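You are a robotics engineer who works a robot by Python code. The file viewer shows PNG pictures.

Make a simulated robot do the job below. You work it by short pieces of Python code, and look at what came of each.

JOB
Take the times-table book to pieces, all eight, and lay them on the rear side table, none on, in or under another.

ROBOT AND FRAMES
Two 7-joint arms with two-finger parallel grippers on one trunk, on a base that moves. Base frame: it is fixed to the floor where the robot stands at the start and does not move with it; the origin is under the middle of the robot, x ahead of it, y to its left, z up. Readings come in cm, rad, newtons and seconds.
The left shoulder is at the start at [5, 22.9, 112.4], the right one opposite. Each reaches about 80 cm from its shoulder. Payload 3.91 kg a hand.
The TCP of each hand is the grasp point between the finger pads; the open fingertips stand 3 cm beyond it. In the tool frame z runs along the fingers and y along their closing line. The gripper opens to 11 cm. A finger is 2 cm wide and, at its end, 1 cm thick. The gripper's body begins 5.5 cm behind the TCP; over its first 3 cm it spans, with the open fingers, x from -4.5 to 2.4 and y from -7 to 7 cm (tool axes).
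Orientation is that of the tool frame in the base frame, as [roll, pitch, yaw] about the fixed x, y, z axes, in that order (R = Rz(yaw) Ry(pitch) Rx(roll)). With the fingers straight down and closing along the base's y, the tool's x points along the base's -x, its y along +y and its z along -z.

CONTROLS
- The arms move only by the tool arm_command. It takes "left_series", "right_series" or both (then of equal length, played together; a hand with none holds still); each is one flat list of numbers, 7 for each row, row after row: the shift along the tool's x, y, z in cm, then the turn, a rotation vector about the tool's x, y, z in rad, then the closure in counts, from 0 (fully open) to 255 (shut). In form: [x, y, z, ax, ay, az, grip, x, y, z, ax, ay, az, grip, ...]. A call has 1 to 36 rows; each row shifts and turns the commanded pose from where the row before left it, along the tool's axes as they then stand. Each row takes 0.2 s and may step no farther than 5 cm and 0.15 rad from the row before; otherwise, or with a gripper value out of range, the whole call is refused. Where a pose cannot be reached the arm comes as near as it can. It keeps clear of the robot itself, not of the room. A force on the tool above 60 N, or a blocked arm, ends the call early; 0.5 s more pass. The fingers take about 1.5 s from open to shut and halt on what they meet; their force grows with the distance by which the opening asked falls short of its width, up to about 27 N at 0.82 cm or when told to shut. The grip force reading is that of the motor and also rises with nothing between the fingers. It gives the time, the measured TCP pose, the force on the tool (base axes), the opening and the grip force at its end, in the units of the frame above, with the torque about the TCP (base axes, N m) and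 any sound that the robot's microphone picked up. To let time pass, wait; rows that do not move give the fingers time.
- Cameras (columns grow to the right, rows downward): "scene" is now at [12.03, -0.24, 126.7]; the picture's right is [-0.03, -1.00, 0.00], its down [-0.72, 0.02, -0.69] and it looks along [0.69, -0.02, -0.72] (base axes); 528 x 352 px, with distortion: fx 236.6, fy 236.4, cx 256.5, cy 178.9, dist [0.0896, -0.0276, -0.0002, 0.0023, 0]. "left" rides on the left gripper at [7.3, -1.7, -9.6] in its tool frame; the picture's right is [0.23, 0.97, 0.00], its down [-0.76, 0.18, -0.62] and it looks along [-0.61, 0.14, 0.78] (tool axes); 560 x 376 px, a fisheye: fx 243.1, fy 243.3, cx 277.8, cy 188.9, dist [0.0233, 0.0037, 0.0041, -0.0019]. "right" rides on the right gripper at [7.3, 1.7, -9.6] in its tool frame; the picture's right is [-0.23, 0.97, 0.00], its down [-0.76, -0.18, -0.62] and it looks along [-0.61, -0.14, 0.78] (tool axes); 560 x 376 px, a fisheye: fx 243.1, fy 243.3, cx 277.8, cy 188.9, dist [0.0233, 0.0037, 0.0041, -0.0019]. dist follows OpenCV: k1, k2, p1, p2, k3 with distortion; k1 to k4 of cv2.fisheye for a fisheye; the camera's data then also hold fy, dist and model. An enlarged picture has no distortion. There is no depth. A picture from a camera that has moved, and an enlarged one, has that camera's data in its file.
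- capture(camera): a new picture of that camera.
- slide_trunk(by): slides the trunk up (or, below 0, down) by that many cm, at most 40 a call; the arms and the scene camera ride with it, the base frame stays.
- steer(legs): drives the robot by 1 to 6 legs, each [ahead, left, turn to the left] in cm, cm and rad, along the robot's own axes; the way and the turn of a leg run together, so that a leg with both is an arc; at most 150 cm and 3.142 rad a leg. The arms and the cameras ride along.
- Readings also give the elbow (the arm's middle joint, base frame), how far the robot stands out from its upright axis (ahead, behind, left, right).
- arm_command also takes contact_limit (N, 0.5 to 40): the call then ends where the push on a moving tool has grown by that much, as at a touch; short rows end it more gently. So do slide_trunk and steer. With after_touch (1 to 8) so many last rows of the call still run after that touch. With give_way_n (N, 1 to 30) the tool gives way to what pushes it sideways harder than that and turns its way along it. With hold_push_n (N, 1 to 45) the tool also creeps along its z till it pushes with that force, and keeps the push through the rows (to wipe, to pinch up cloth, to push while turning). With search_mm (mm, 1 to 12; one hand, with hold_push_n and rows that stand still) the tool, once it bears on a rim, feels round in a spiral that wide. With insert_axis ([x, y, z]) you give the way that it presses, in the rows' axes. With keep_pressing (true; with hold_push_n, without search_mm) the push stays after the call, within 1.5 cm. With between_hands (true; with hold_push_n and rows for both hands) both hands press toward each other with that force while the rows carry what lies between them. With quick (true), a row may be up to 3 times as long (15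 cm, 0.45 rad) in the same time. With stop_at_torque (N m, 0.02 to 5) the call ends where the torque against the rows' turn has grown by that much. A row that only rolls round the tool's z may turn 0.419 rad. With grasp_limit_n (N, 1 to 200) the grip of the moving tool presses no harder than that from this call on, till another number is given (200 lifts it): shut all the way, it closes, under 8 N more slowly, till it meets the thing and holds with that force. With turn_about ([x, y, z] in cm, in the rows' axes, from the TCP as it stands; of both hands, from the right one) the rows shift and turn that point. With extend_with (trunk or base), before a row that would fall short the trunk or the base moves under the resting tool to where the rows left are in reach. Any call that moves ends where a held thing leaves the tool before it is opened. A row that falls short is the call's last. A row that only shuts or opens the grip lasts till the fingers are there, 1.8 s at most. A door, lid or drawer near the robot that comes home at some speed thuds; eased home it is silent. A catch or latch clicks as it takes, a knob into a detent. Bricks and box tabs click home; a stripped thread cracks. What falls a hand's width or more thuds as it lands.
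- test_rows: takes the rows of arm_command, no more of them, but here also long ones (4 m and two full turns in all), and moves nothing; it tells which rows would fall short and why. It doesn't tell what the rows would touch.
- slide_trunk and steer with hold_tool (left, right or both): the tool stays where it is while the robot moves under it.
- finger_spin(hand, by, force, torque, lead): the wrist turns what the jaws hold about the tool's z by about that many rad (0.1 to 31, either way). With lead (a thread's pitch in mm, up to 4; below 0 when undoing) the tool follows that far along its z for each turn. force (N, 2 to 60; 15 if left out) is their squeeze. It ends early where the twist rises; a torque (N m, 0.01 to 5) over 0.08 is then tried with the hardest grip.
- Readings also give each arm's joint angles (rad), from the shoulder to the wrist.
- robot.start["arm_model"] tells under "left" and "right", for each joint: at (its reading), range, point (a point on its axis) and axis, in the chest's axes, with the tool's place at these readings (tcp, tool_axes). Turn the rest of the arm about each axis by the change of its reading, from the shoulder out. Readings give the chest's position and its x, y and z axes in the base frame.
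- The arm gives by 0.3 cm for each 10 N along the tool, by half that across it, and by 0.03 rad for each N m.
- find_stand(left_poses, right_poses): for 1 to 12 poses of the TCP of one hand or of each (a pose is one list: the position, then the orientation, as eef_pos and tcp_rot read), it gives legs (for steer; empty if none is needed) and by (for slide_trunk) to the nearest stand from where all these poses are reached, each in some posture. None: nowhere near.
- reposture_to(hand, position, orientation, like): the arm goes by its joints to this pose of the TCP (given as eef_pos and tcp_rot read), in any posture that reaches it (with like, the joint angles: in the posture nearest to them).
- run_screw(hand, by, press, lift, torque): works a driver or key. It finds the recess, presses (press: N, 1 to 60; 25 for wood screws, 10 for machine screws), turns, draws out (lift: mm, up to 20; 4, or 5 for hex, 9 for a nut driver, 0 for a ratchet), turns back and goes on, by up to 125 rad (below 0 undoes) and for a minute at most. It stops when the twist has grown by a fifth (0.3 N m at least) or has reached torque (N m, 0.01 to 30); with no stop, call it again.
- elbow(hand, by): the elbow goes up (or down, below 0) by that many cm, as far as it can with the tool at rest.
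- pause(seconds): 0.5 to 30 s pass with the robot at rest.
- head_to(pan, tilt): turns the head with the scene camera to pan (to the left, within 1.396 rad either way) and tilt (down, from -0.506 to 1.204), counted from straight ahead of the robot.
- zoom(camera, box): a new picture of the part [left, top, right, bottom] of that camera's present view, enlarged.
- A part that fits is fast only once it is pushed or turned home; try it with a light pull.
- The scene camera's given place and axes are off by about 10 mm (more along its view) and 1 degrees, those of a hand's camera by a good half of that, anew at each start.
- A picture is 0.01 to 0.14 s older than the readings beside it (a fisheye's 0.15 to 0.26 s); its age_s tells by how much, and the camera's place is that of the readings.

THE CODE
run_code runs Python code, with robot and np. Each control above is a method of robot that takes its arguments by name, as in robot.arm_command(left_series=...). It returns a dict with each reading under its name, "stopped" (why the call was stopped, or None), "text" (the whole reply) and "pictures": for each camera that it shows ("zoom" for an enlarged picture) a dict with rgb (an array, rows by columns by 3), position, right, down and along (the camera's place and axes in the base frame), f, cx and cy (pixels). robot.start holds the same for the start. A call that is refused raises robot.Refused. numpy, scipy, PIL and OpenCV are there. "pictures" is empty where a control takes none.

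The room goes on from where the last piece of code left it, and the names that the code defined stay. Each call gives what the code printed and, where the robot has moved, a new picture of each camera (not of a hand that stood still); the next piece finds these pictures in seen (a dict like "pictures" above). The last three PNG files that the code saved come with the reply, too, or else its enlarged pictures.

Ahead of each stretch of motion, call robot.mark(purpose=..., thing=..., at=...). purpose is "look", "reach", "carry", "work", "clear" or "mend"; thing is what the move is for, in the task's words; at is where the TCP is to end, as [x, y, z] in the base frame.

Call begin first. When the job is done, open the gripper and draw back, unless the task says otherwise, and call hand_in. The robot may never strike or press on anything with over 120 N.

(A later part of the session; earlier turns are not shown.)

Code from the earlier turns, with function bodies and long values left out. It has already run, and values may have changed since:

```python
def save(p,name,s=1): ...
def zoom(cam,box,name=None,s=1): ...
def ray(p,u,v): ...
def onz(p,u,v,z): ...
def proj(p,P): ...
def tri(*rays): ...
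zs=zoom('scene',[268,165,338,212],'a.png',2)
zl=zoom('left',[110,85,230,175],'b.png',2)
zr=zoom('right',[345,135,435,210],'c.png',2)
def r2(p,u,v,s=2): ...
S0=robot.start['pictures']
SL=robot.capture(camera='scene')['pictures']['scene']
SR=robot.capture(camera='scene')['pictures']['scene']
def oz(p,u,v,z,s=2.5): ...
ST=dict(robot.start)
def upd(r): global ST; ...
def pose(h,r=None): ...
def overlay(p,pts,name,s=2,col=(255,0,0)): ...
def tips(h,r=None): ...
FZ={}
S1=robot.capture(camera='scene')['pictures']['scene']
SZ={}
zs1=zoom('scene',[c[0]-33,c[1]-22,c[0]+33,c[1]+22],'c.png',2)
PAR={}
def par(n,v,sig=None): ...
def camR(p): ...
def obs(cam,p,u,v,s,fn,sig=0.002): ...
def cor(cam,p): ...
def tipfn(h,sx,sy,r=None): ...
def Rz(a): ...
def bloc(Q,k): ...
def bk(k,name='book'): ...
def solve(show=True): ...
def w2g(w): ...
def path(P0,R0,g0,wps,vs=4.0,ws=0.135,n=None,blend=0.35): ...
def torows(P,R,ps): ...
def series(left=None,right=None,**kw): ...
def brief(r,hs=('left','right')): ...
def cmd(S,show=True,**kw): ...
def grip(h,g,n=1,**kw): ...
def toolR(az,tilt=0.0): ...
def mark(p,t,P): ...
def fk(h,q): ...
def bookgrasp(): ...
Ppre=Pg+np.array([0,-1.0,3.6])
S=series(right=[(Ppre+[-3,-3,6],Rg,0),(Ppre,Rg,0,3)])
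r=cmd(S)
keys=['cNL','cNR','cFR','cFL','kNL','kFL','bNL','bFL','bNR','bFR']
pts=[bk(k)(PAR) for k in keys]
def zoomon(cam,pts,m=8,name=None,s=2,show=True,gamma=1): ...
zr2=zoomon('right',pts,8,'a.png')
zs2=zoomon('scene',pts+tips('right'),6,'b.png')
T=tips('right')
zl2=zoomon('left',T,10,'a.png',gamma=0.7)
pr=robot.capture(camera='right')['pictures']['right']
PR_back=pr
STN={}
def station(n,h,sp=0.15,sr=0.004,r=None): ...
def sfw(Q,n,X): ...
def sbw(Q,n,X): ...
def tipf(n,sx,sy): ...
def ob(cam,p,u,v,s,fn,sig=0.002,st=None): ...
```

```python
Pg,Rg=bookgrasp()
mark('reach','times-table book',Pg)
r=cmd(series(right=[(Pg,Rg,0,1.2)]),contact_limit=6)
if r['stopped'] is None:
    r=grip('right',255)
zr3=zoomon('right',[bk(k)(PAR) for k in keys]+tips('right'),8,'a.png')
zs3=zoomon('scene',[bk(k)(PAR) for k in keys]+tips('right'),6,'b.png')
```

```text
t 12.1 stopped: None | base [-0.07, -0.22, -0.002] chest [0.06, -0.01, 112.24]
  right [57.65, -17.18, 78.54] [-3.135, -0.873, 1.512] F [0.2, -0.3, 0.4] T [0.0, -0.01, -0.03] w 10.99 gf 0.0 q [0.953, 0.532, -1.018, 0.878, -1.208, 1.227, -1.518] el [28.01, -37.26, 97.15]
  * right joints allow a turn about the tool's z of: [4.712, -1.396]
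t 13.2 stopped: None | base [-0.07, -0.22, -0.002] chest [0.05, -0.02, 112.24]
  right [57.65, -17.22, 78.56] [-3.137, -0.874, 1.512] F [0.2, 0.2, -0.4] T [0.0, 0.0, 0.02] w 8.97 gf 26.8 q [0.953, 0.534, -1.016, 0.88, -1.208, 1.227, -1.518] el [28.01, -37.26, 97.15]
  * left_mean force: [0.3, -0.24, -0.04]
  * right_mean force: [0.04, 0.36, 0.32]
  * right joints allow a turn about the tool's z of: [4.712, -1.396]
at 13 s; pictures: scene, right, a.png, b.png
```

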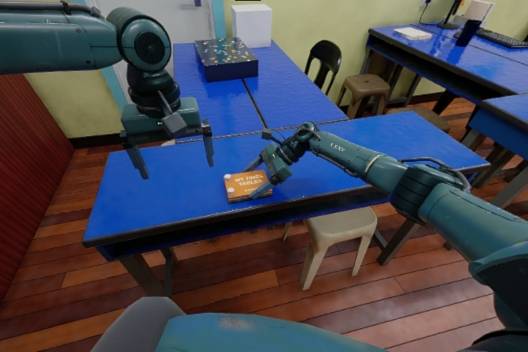

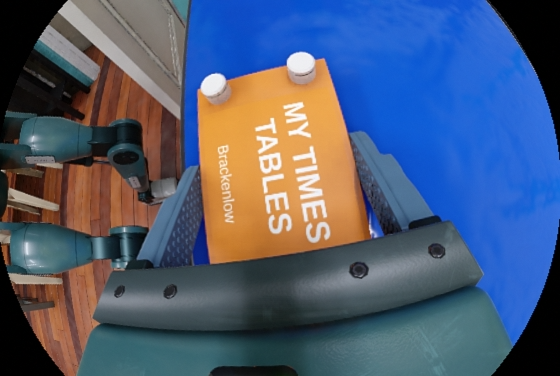

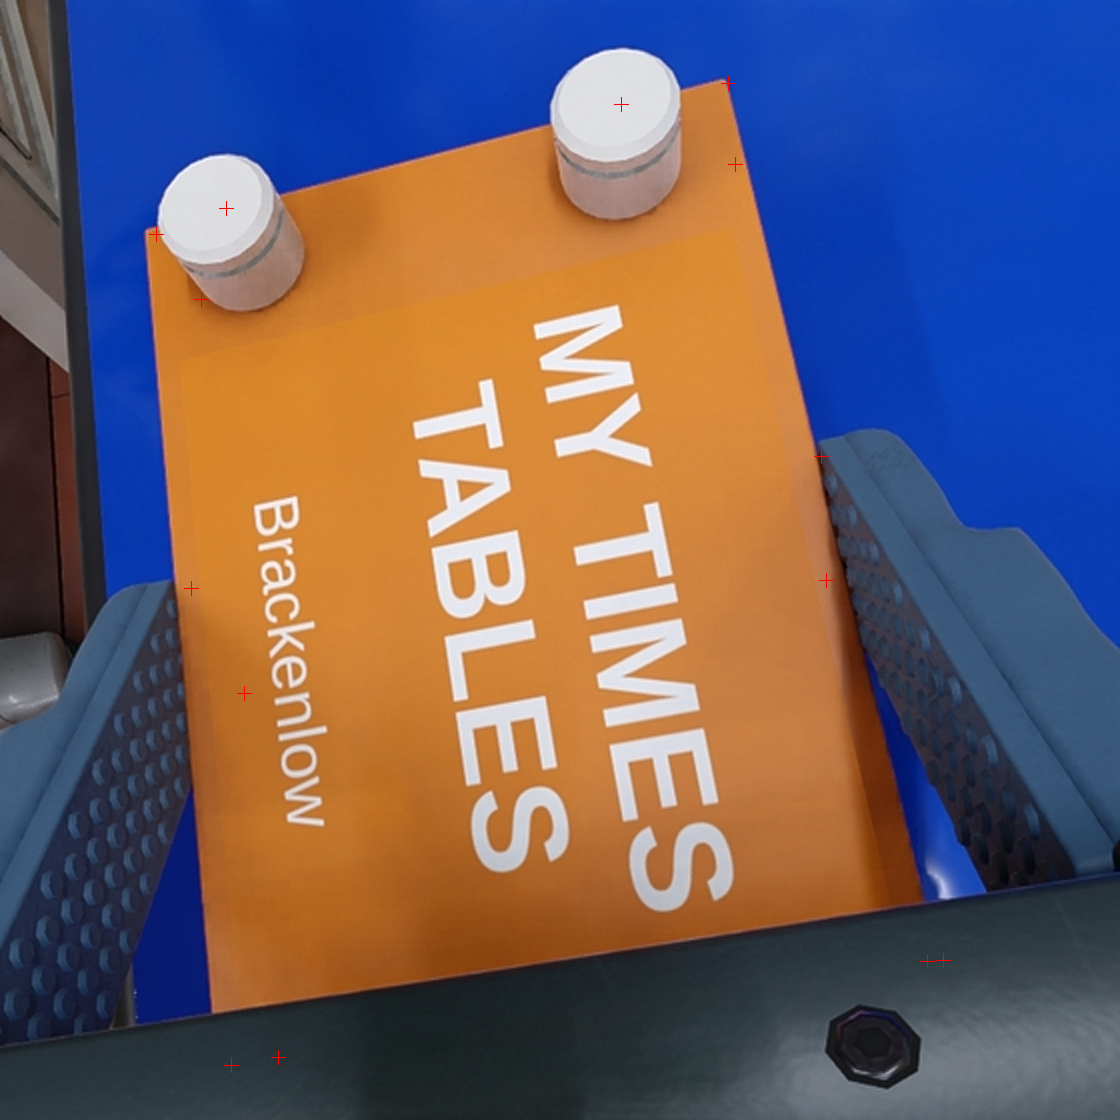

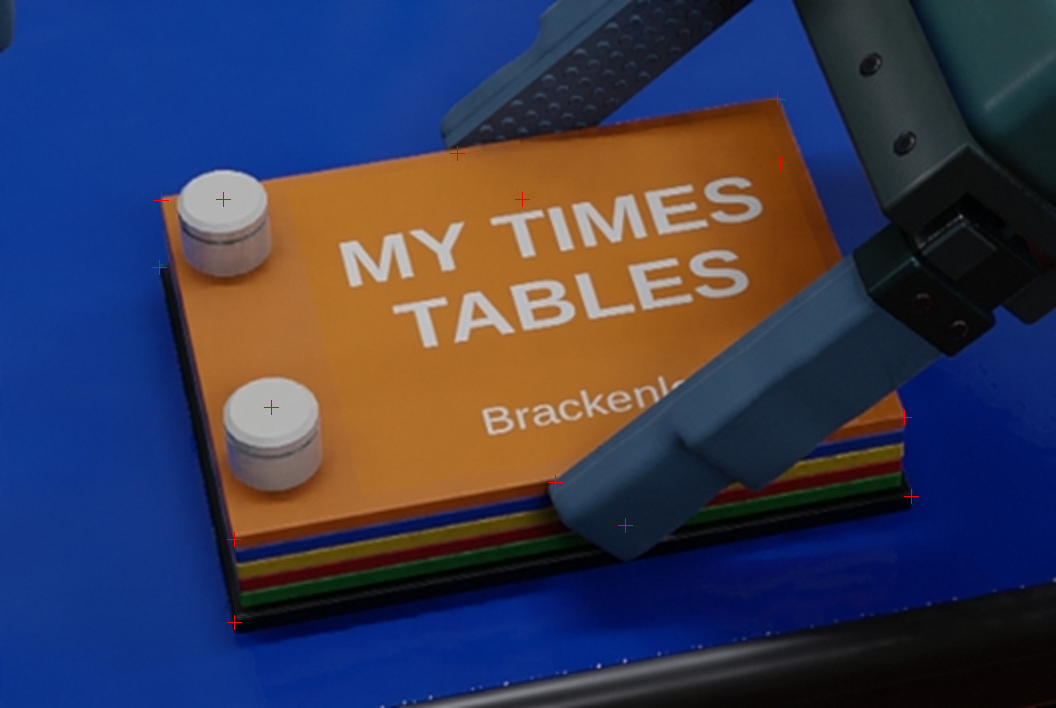

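```python
Pgr,Rgr=pose('right'); b=PAR['book']
BOOK_IN_R=(Rgr.T@(b[:3]+[-0.08,0,0]-Pgr), Rgr.T@Rz(b[3]))
ST_grasp=dict(ST)
Pc=np.array([46,-21,92.]); Rc=Rz(0.053)@Rgr
mark('carry','times-table book',Pc)
r=cmd(series(right=[(Pgr+[0,0,2],Rgr,255,1.0),(Pgr+[-2,-0.5,8],Rgr,255,2.5),(Pc,Rc,255,3)]))
def bookpose():
    P,R=pose('right'); return P+R@BOOK_IN_R[0],R@BOOK_IN_R[1]
def bpts(ks=keys):
    P,R=bookpose(); return [P+R@bloc(PAR,k) for k in ks]
zs4=zoomon('scene',bpts(),8,'a.png'); zr4=zoomon('right',bpts()+tips('right'),8,'b.png')
print(r['stands out'])
```

```text
t 15.6 stopped: None | base [-0.07, -0.22, -0.002] chest [0.04, 0.14, 112.34]
  right [46.01, -20.97, 92.09] [-3.141, -0.866, 1.566] F [0.6, -0.4, -2.6] T [0.0, 0.02, 0.02] w 8.97 gf 27.1 q [0.916, 1.051, -0.953, 1.689, -1.098, 1.218, -1.157] el [18.92, -48.82, 103.06]
  * right joints allow a turn about the tool's z of: [4.363, -1.92]
[52.6, 29.5, 34.2, 56.0]
at 16 s; pictures: scene, right, a.png, b.png
```

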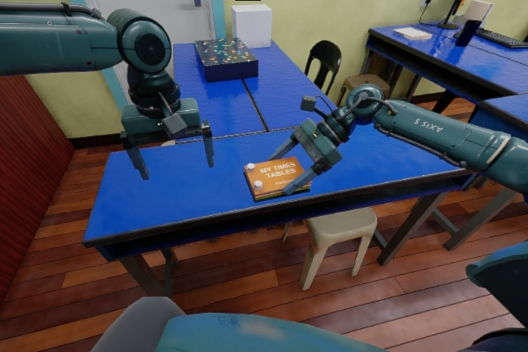

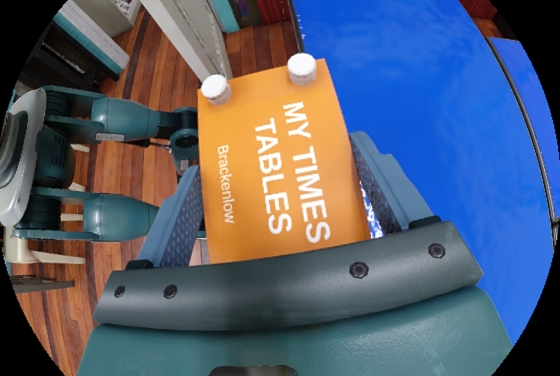

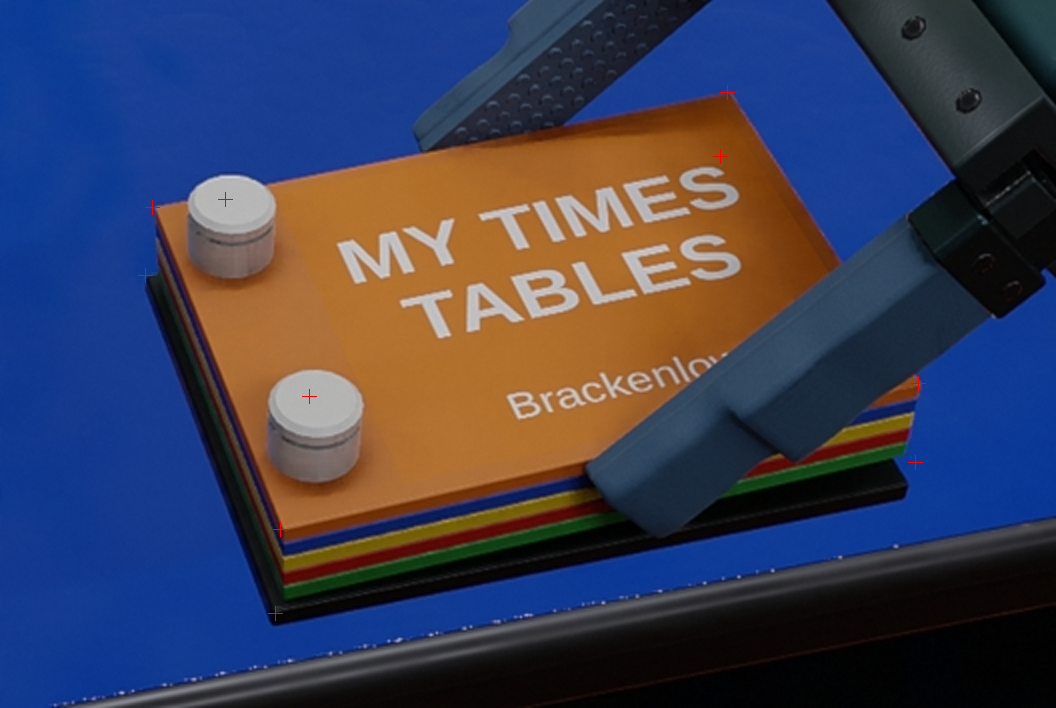

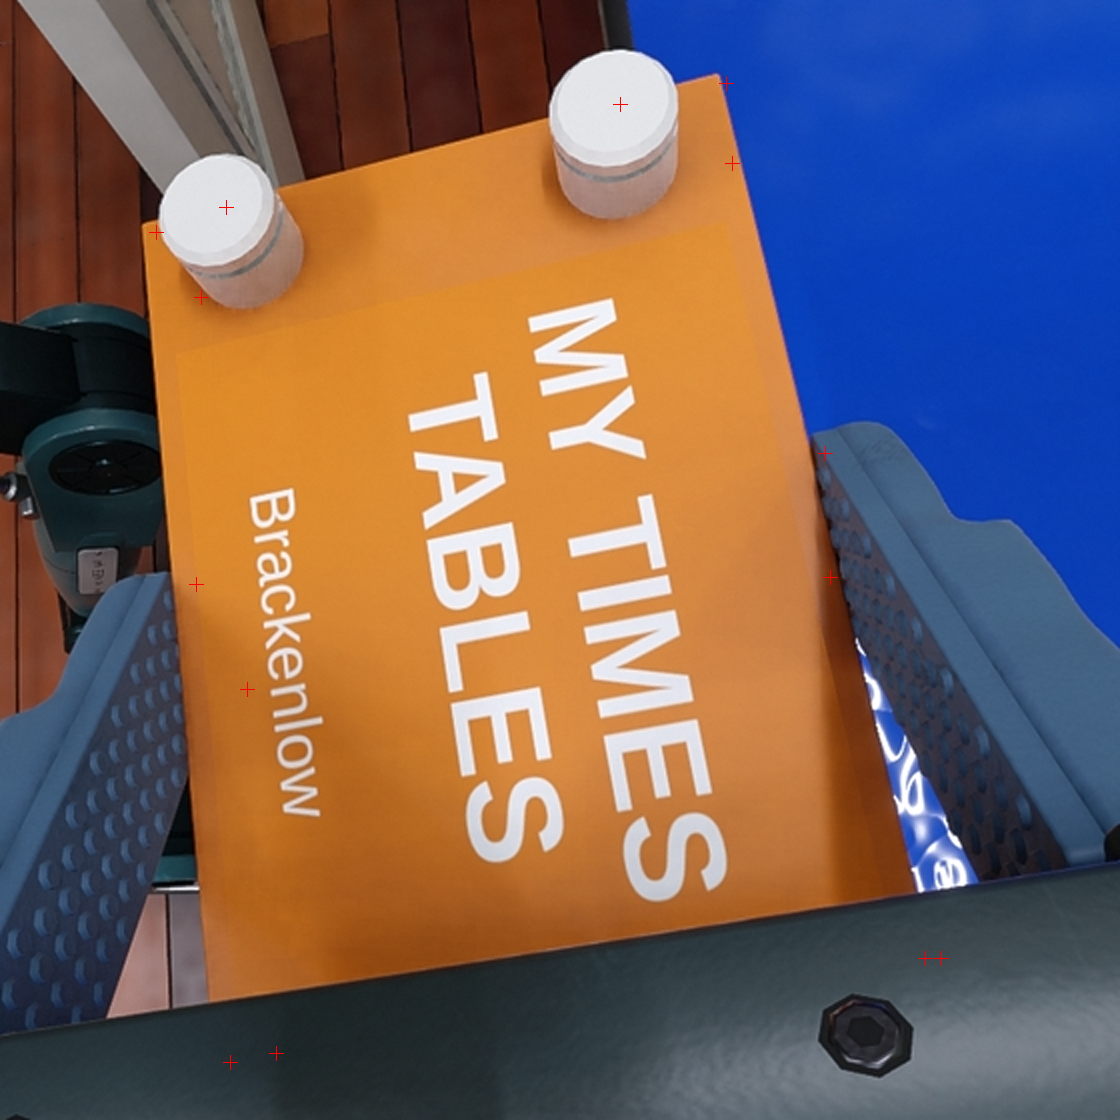

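```python
r=upd(robot.pause(seconds=2)); brief(r,['right'])
zs5=zoomon('scene',bpts(),8,'a.png')
pr=robot.capture(camera='right')['pictures']['right']; PRb=cor('right',pr)
im=(255*(pr['rgb']/255.)**0.7).astype(np.uint8)[:,:220]
save(im,'b.png',3.5)
im=(255*(PR_back['rgb']/255.)**0.7).astype(np.uint8)[:,:220]
save(im,'c.png',3.5)
```

```text
t 17.6 stopped: None | base [-0.07, -0.22, -0.002] chest [0.04, 0.13, 112.34]
  right [46.04, -20.98, 92.06] [-3.139, -0.866, 1.566] F [0.6, -0.2, -2.1] T [-0.06, 0.02, -0.01] w 8.97 gf 27.0 q [0.916, 1.049, -0.953, 1.688, -1.098, 1.218, -1.157] el [18.92, -48.82, 103.06]
  * left_mean force: [-0.03, 0.16, 0.1]
  * right_mean force: [-0.14, 0.0, -2.47]
at 18 s; pictures: scene, a.png, b.png, c.png
```

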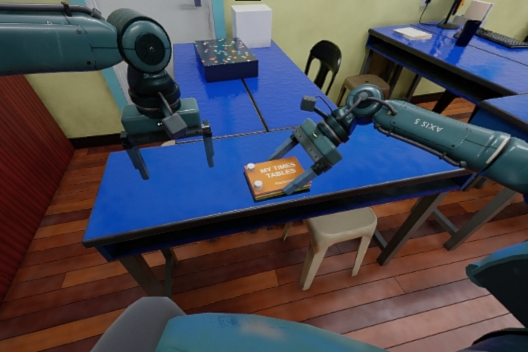

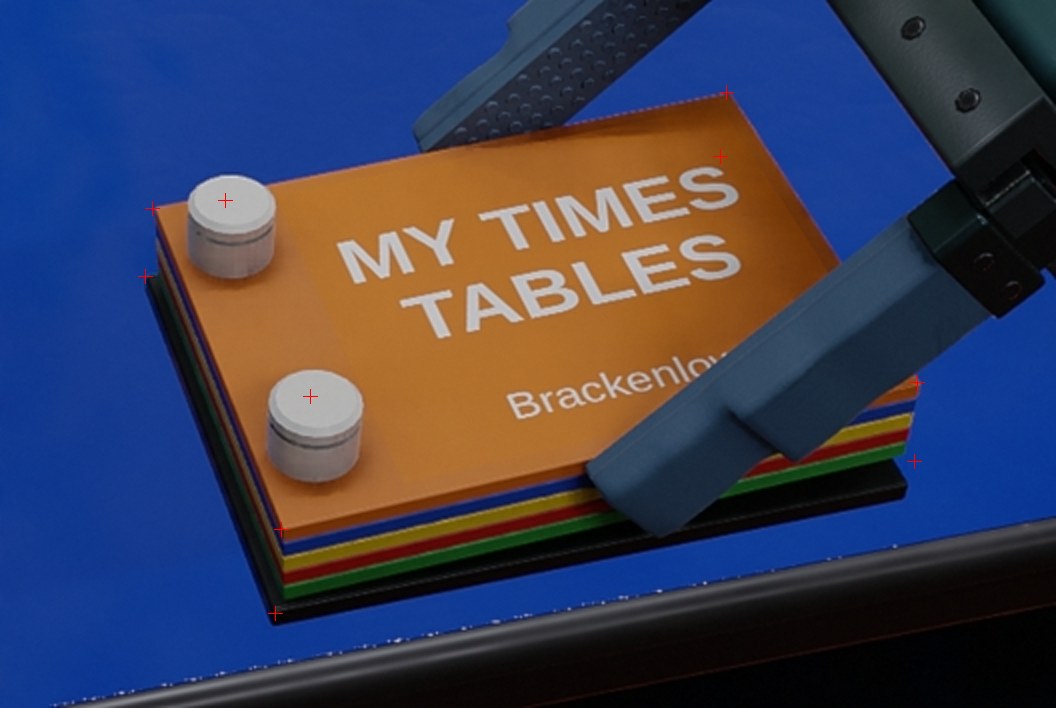

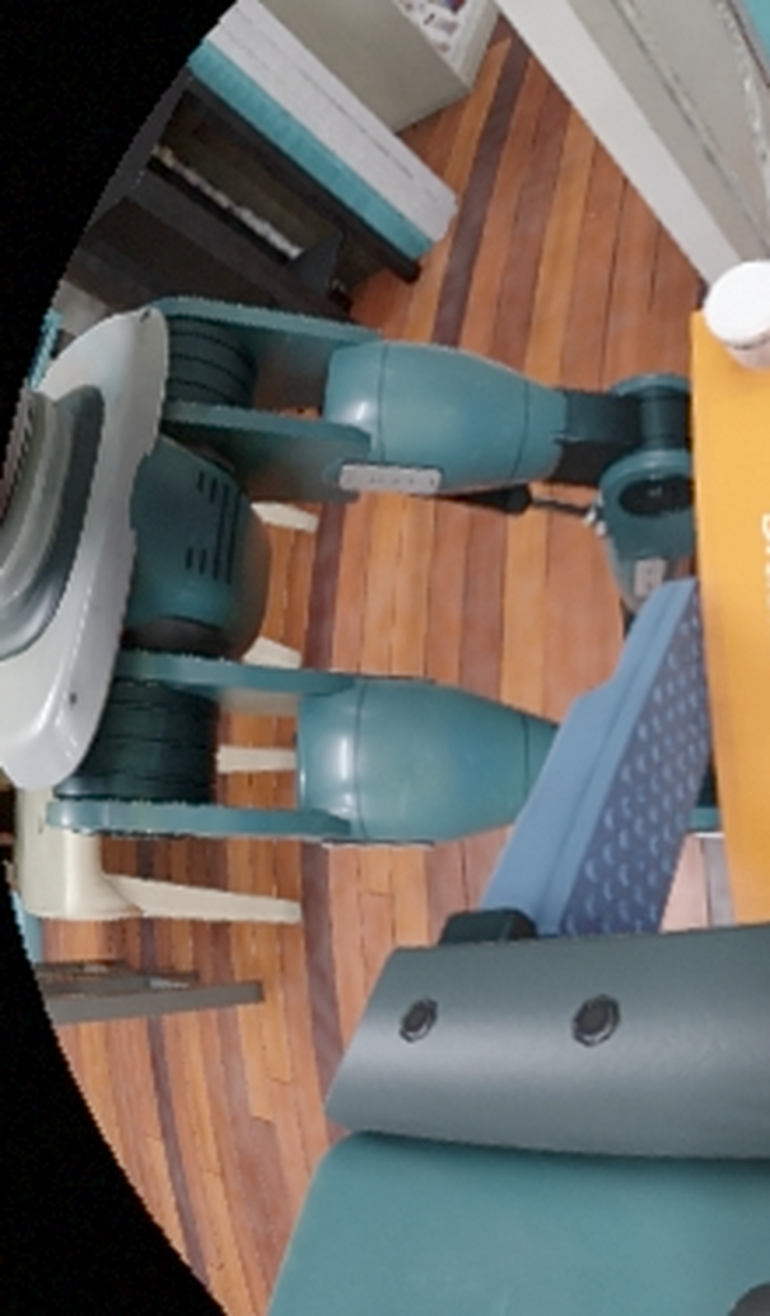

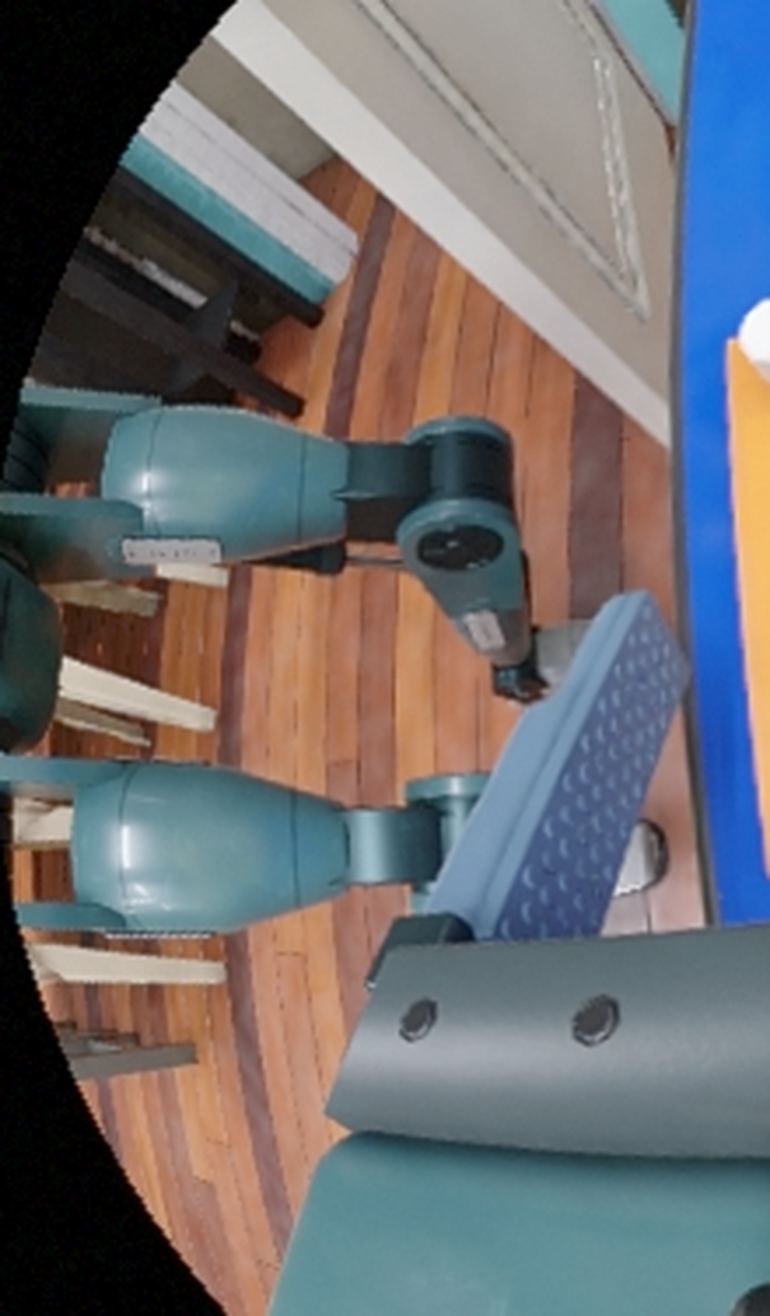

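```python
for n,u,v in[('stool',318,523),('stool',300,660),('stool',300,912),('desk leg',262,992),('side leg',418,272),('jamb',457,205)]: print(n,oz(PRb,u,v,0,3.5))
q=cor('right',PR_back)
for n,u,v in[('stool',228,577),('stool',215,720),('stool',225,972),('desk leg',195,1053),('side leg',302,405),('side leg',322,315)]: print(n,oz(q,u,v,0,3.5))
q=cor('scene',SL)
print('side legs',oz(q,190,810,0),oz(q,65,828,0),oz(q,15,835,0))
print('door', oz(cor('left',S0['left']),908,35,1),oz(cor('left',S0['left']),910,13,1),oz(cor('right',S0['right']),1018,13,1))
for u,v in[(1102,0),(1002,0),(560,0),(877,585)]:
    o,d=r2(q,u,v,2.5); print([o+d*(x-o[0])/d[0] for x in (22,26.3)])
```

```text
stool [-89.645  52.479   0.   ]
stool [-92.394  25.104   0.   ]
stool [-94.261 -21.701   0.   ]
desk leg [-110.297  -36.634    0.   ]
side leg [-69.091 105.362   0.   ]
jamb [-60.916 120.876   0.   ]
stool [-89.12   51.937   0.   ]
stool [-91.645  24.114   0.   ]
stool [-93.535 -21.858   0.   ]
desk leg [-110.075  -36.856    0.   ]
side leg [-69.187  82.297   0.   ]
side leg [-67.605 104.088   0.   ]
side legs [-70.602  80.013   0.   ] [-91.941  81.195   0.   ] [-100.281   81.611    0.   ]
door [25.127 31.718  1.   ] [21.331 30.884  1.   ] [24.965 30.917  1.   ]
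[array([ 22.   ,  28.428, 128.044]), array([ 26.3  ,  33.389, 128.007])]
[array([ 22.   ,  32.853, 128.092]), array([ 26.3  ,  38.937, 128.068])]
[array([ 22.   , 247.381, 128.563]), array([ 26.3  , 307.893, 128.658])]
[array([ 22.   ,  28.731, 102.519]), array([26.3  , 33.769, 96.006])]
at 18 s; pictures: none, as the robot has not moved
```

```python
def tobase(x,y,h,Pl): return np.array([x,y,0])+Rz(h)@np.array(Pl,float)
mark('carry','times-table book',tobase(-44,-9,2.2,[46,-21,92]))
r=upd(robot.steer(legs=[[-4,-9,0],[-40,0,0],[0,0,2.2]])); brief(r); print(r['stands out'])
S2=robot.capture(camera='scene')['pictures']['scene']; save(S2,'a.png',3)
```

```text
t 64.8 stopped: None | base [-43.85, -9.44, 2.184] chest [-44.03, -9.08, 112.37]
  left [-72.65, 29.6, 98.47] [-3.142, 0.0, -0.955] F [0.2, -0.3, -0.1] T [0.04, -0.02, 0.02] w 10.97 gf 0.0 q [1.878, 0.215, -1.838, 1.44, 1.899, -1.421, 1.159] el [-86.46, 3.24, 120.99]
  right [-53.51, 40.62, 92.05] [-3.138, -0.868, -2.531] F [0.1, 0.5, -2.6] T [0.03, -0.05, 0.0] w 8.97 gf 26.6 q [0.916, 1.049, -0.953, 1.688, -1.098, 1.218, -1.157] el [-14.99, 34.83, 102.85]
[52.6, 29.5, 34.2, 56.0]
at 65 s; pictures: scene, right, left, a.png
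```

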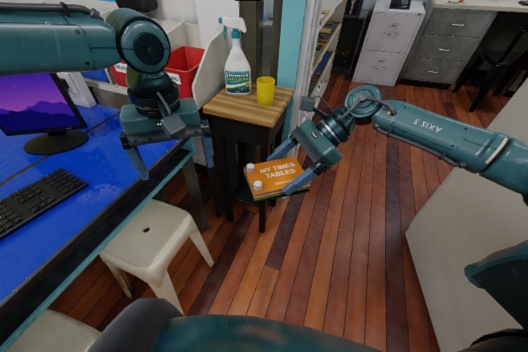

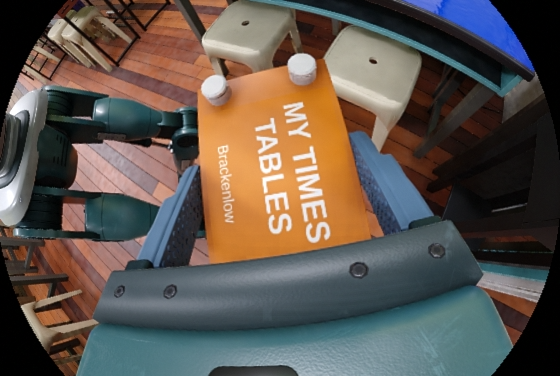

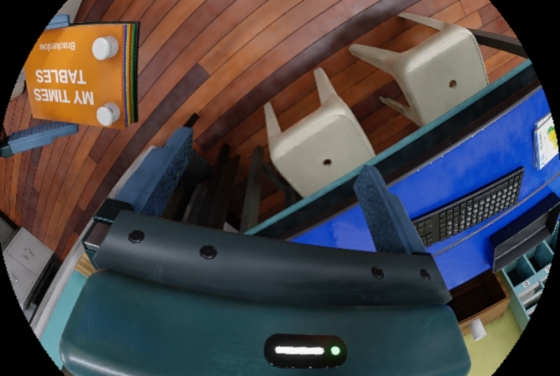

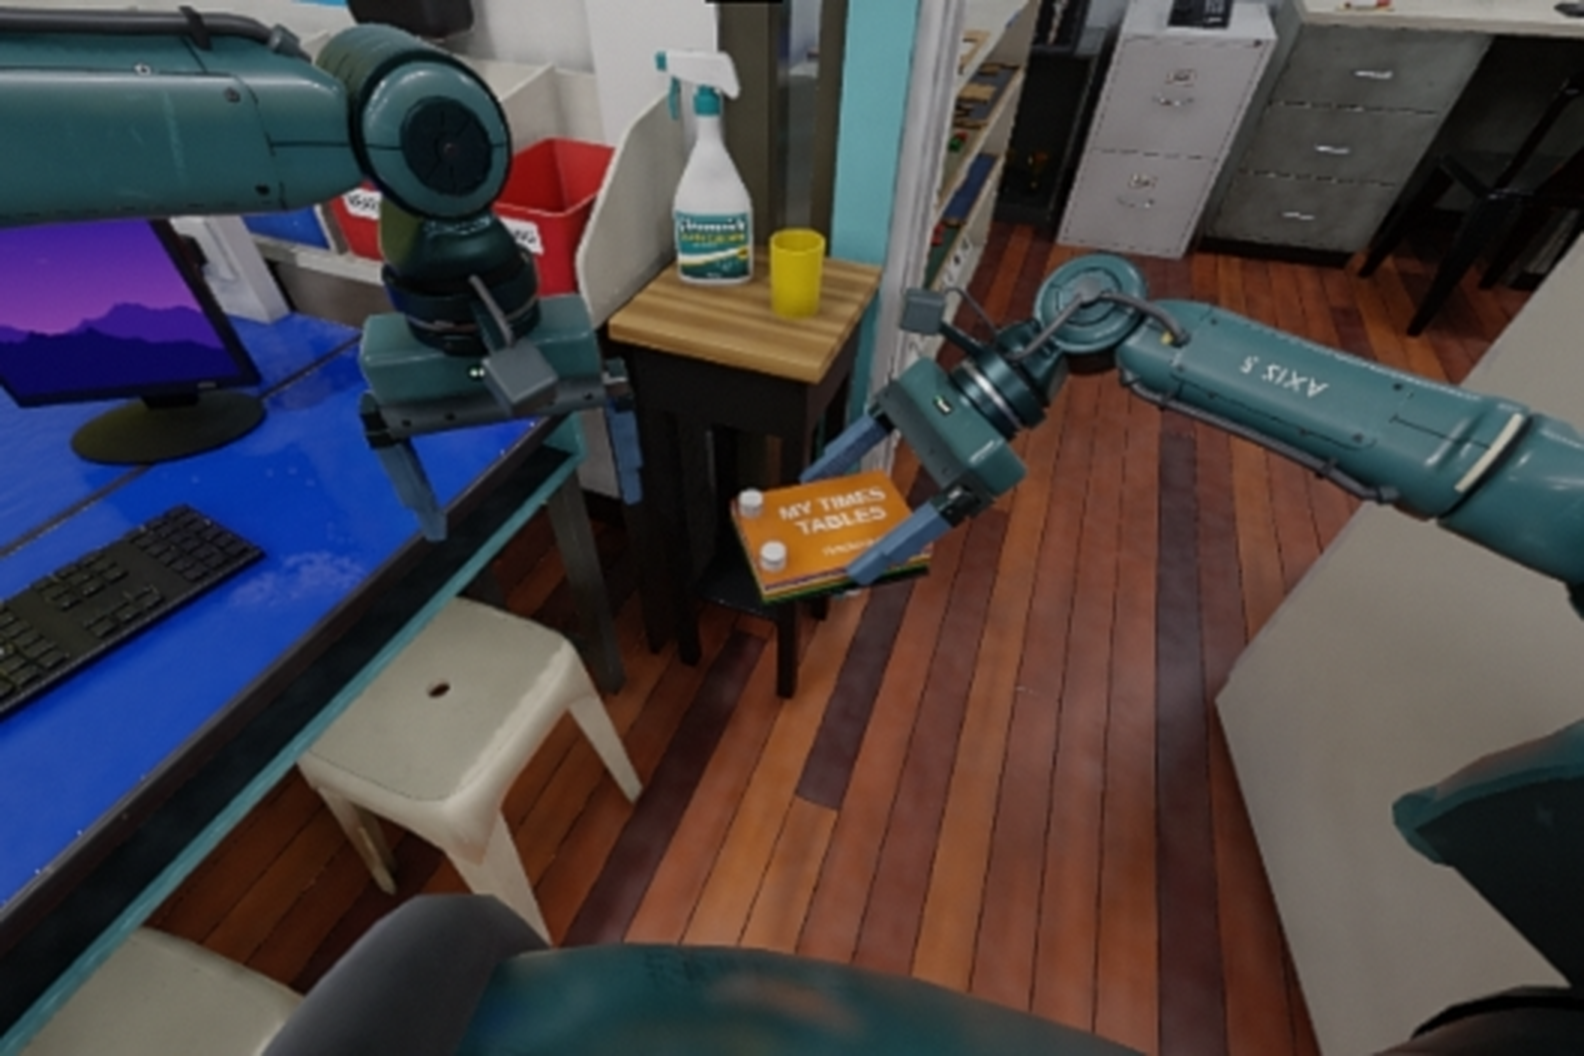

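```python
q=cor('scene',S2)
print(tri(r2(q,882,266,3),r2(cor('scene',SL),86,381,2.5)))
for u,v in[(610,325),(820,372),(882,266)]: print(oz(q,u,v,77,3))
zz=zoom('scene',[185,5,310,135],'b.png',2)
mark('look','rear side table',pose('right')[0])
r=upd(robot.head_to(pan=1.39,tilt=0.25))
S3=robot.capture(camera='scene')['pictures']['scene']; save(S3,'a.png',3)
save(SR['rgb'][0:200,140:528],'c.png',4)
```

```text
(array([-65.072, 107.579,  79.592]), [0.2905410822436759, 0.2905410822436749])
[-98.516  83.049  77.   ]
[-67.106  80.889  77.   ]
[-66.146 114.153  77.   ]
at 67 s; pictures: scene, b.png, a.png, c.png
```

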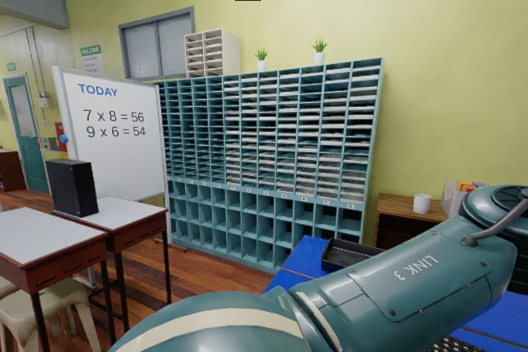

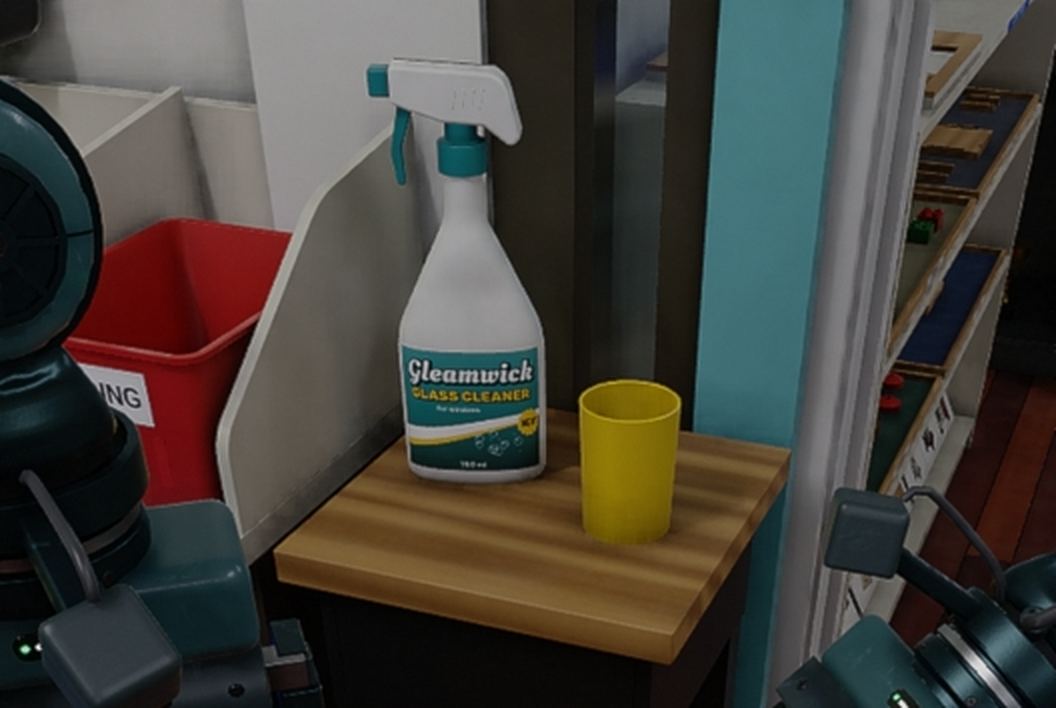

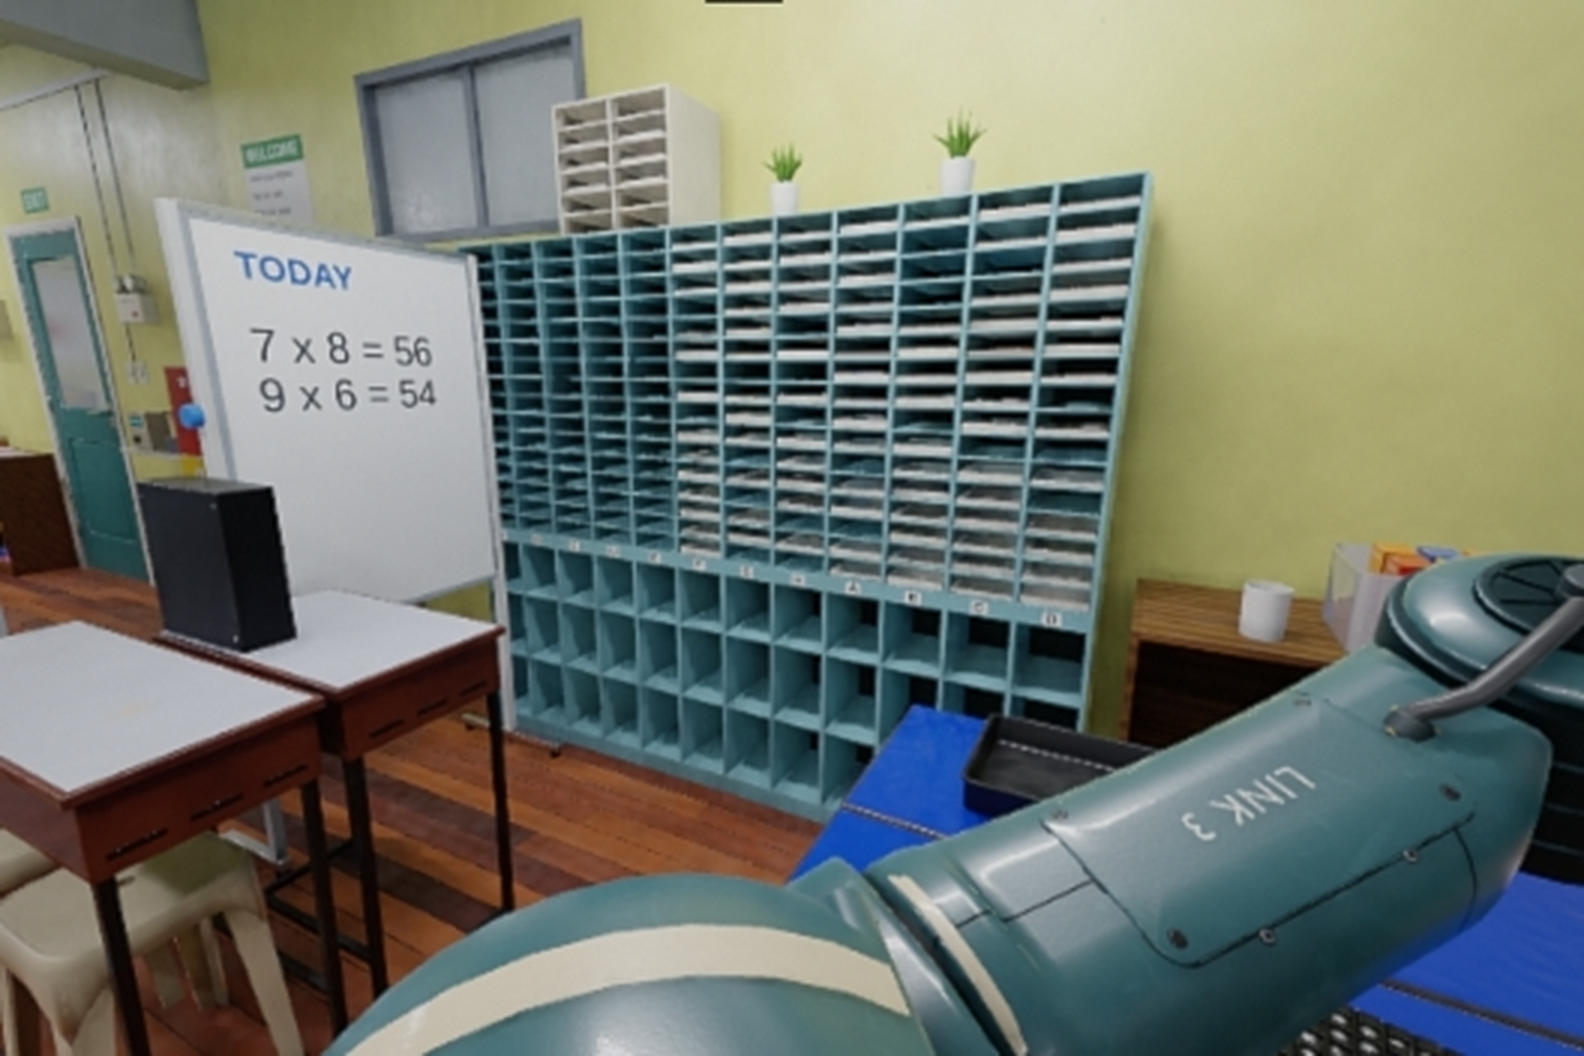

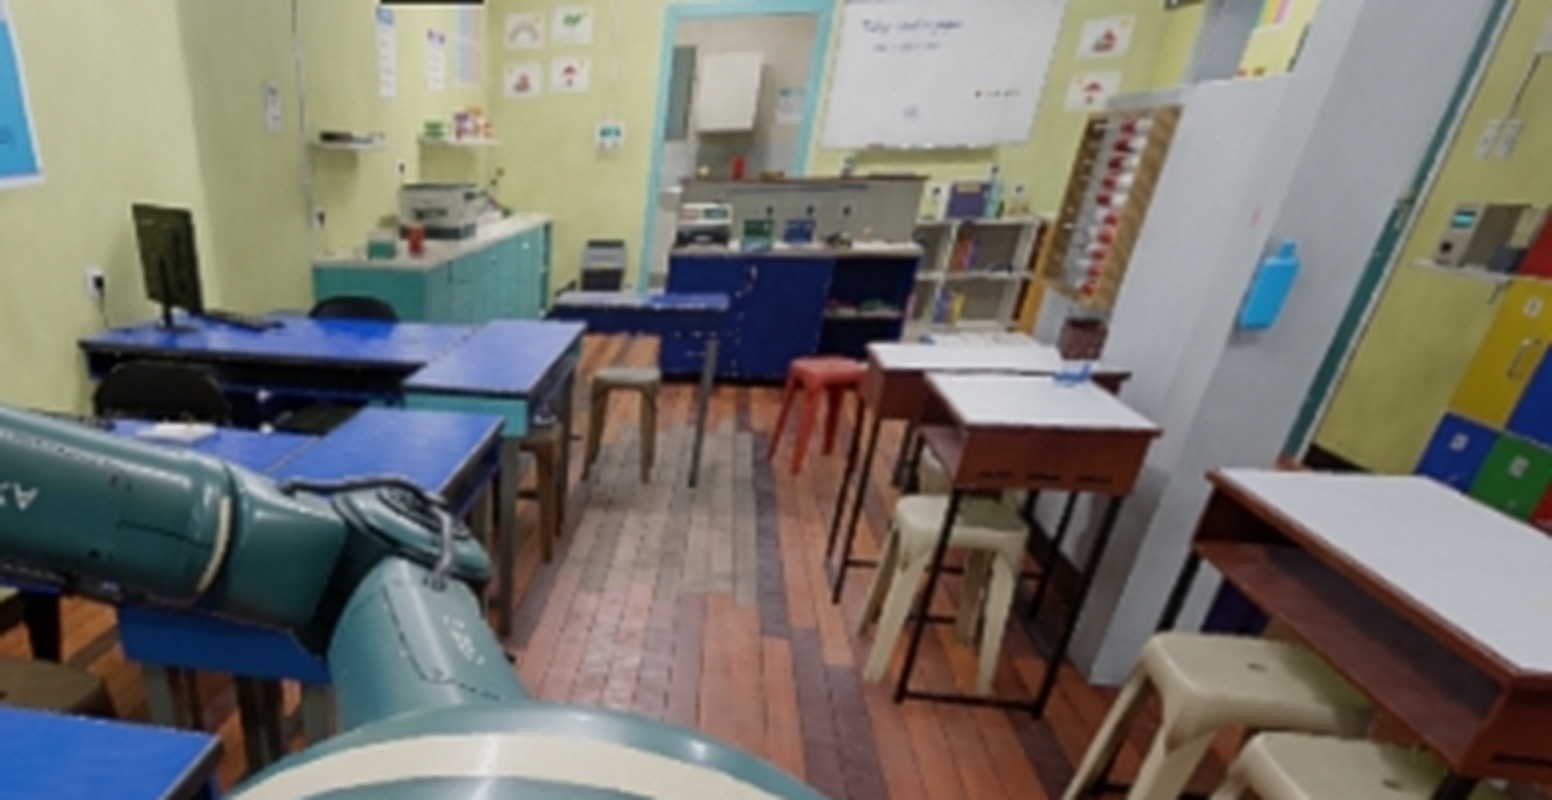

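```python
q=cor('scene',S0['scene']); q1=cor('scene',S1)
print('table',oz(q,450,625,75.1,3),oz(q,545,407,75.1,3),oz(q1,489,165,75.1,1),oz(q1,414,112,75.1,1))
print('stool feet',oz(q,1017,930,0,3),oz(q,1197,935,0,3),'seat',oz(q,1080,790,45,3),oz(q,1310,790,45,3),'table legs',oz(q,612,893,0,3),oz(q,1305,928,0,3))
x,y,h=ST['robot x, y, heading']; H1=-0.053; goal=np.array([10,-30,0])
d=Rz(H1).T@(goal-np.array([x,y,0]))
mark('mend','times-table book',tobase(goal[0],goal[1],H1,[46,-21,92]))
upd(robot.head_to(pan=-0.1,tilt=0.85))
r=upd(robot.steer(legs=[[0,0,float(H1-h)],[float(d[0]),float(d[1]),0]])); brief(r)
S4=robot.capture(camera='scene')['pictures']['scene']; save(S4,'a.png',3)
zs5=zoomon('scene',bpts(),8,'b.png')
```

```text
table [52.812 27.282 75.1  ] [87.428 25.777 75.1  ] [ 46.027 -89.988  75.1  ] [ 80.201 -92.888  75.1  ]
stool feet [ 49.59  -41.425   0.   ] [ 49.088 -69.304   0.   ] seat [ 50.824 -38.578  45.   ] [ 51.004 -64.85   45.   ] table legs [55.984 24.159  0.   ] [ 50.261 -86.447  -0.   ]
t 85.2 stopped: None | base [7.71, -32.18, -0.102] chest [8.4, -32.12, 112.34]
  left [56.13, -35.6, 98.35] [3.14, -0.001, 3.043] F [0.8, 0.1, 0.5] T [-0.01, 0.02, -0.01] w 10.97 gf 0.1 q [1.878, 0.215, -1.838, 1.44, 1.899, -1.422, 1.159] el [45.15, -7.81, 121.07]
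  right [51.81, -57.52, 92.05] [-3.141, -0.867, 1.467] F [-0.4, -0.1, -2.2] T [-0.06, 0.01, 0.01] w 8.97 gf 27.2 q [0.916, 1.049, -0.953, 1.688, -1.098, 1.218, -1.157] el [22.21, -82.96, 103.07]
at 85 s; pictures: scene, right, left, a.png, b.png
```

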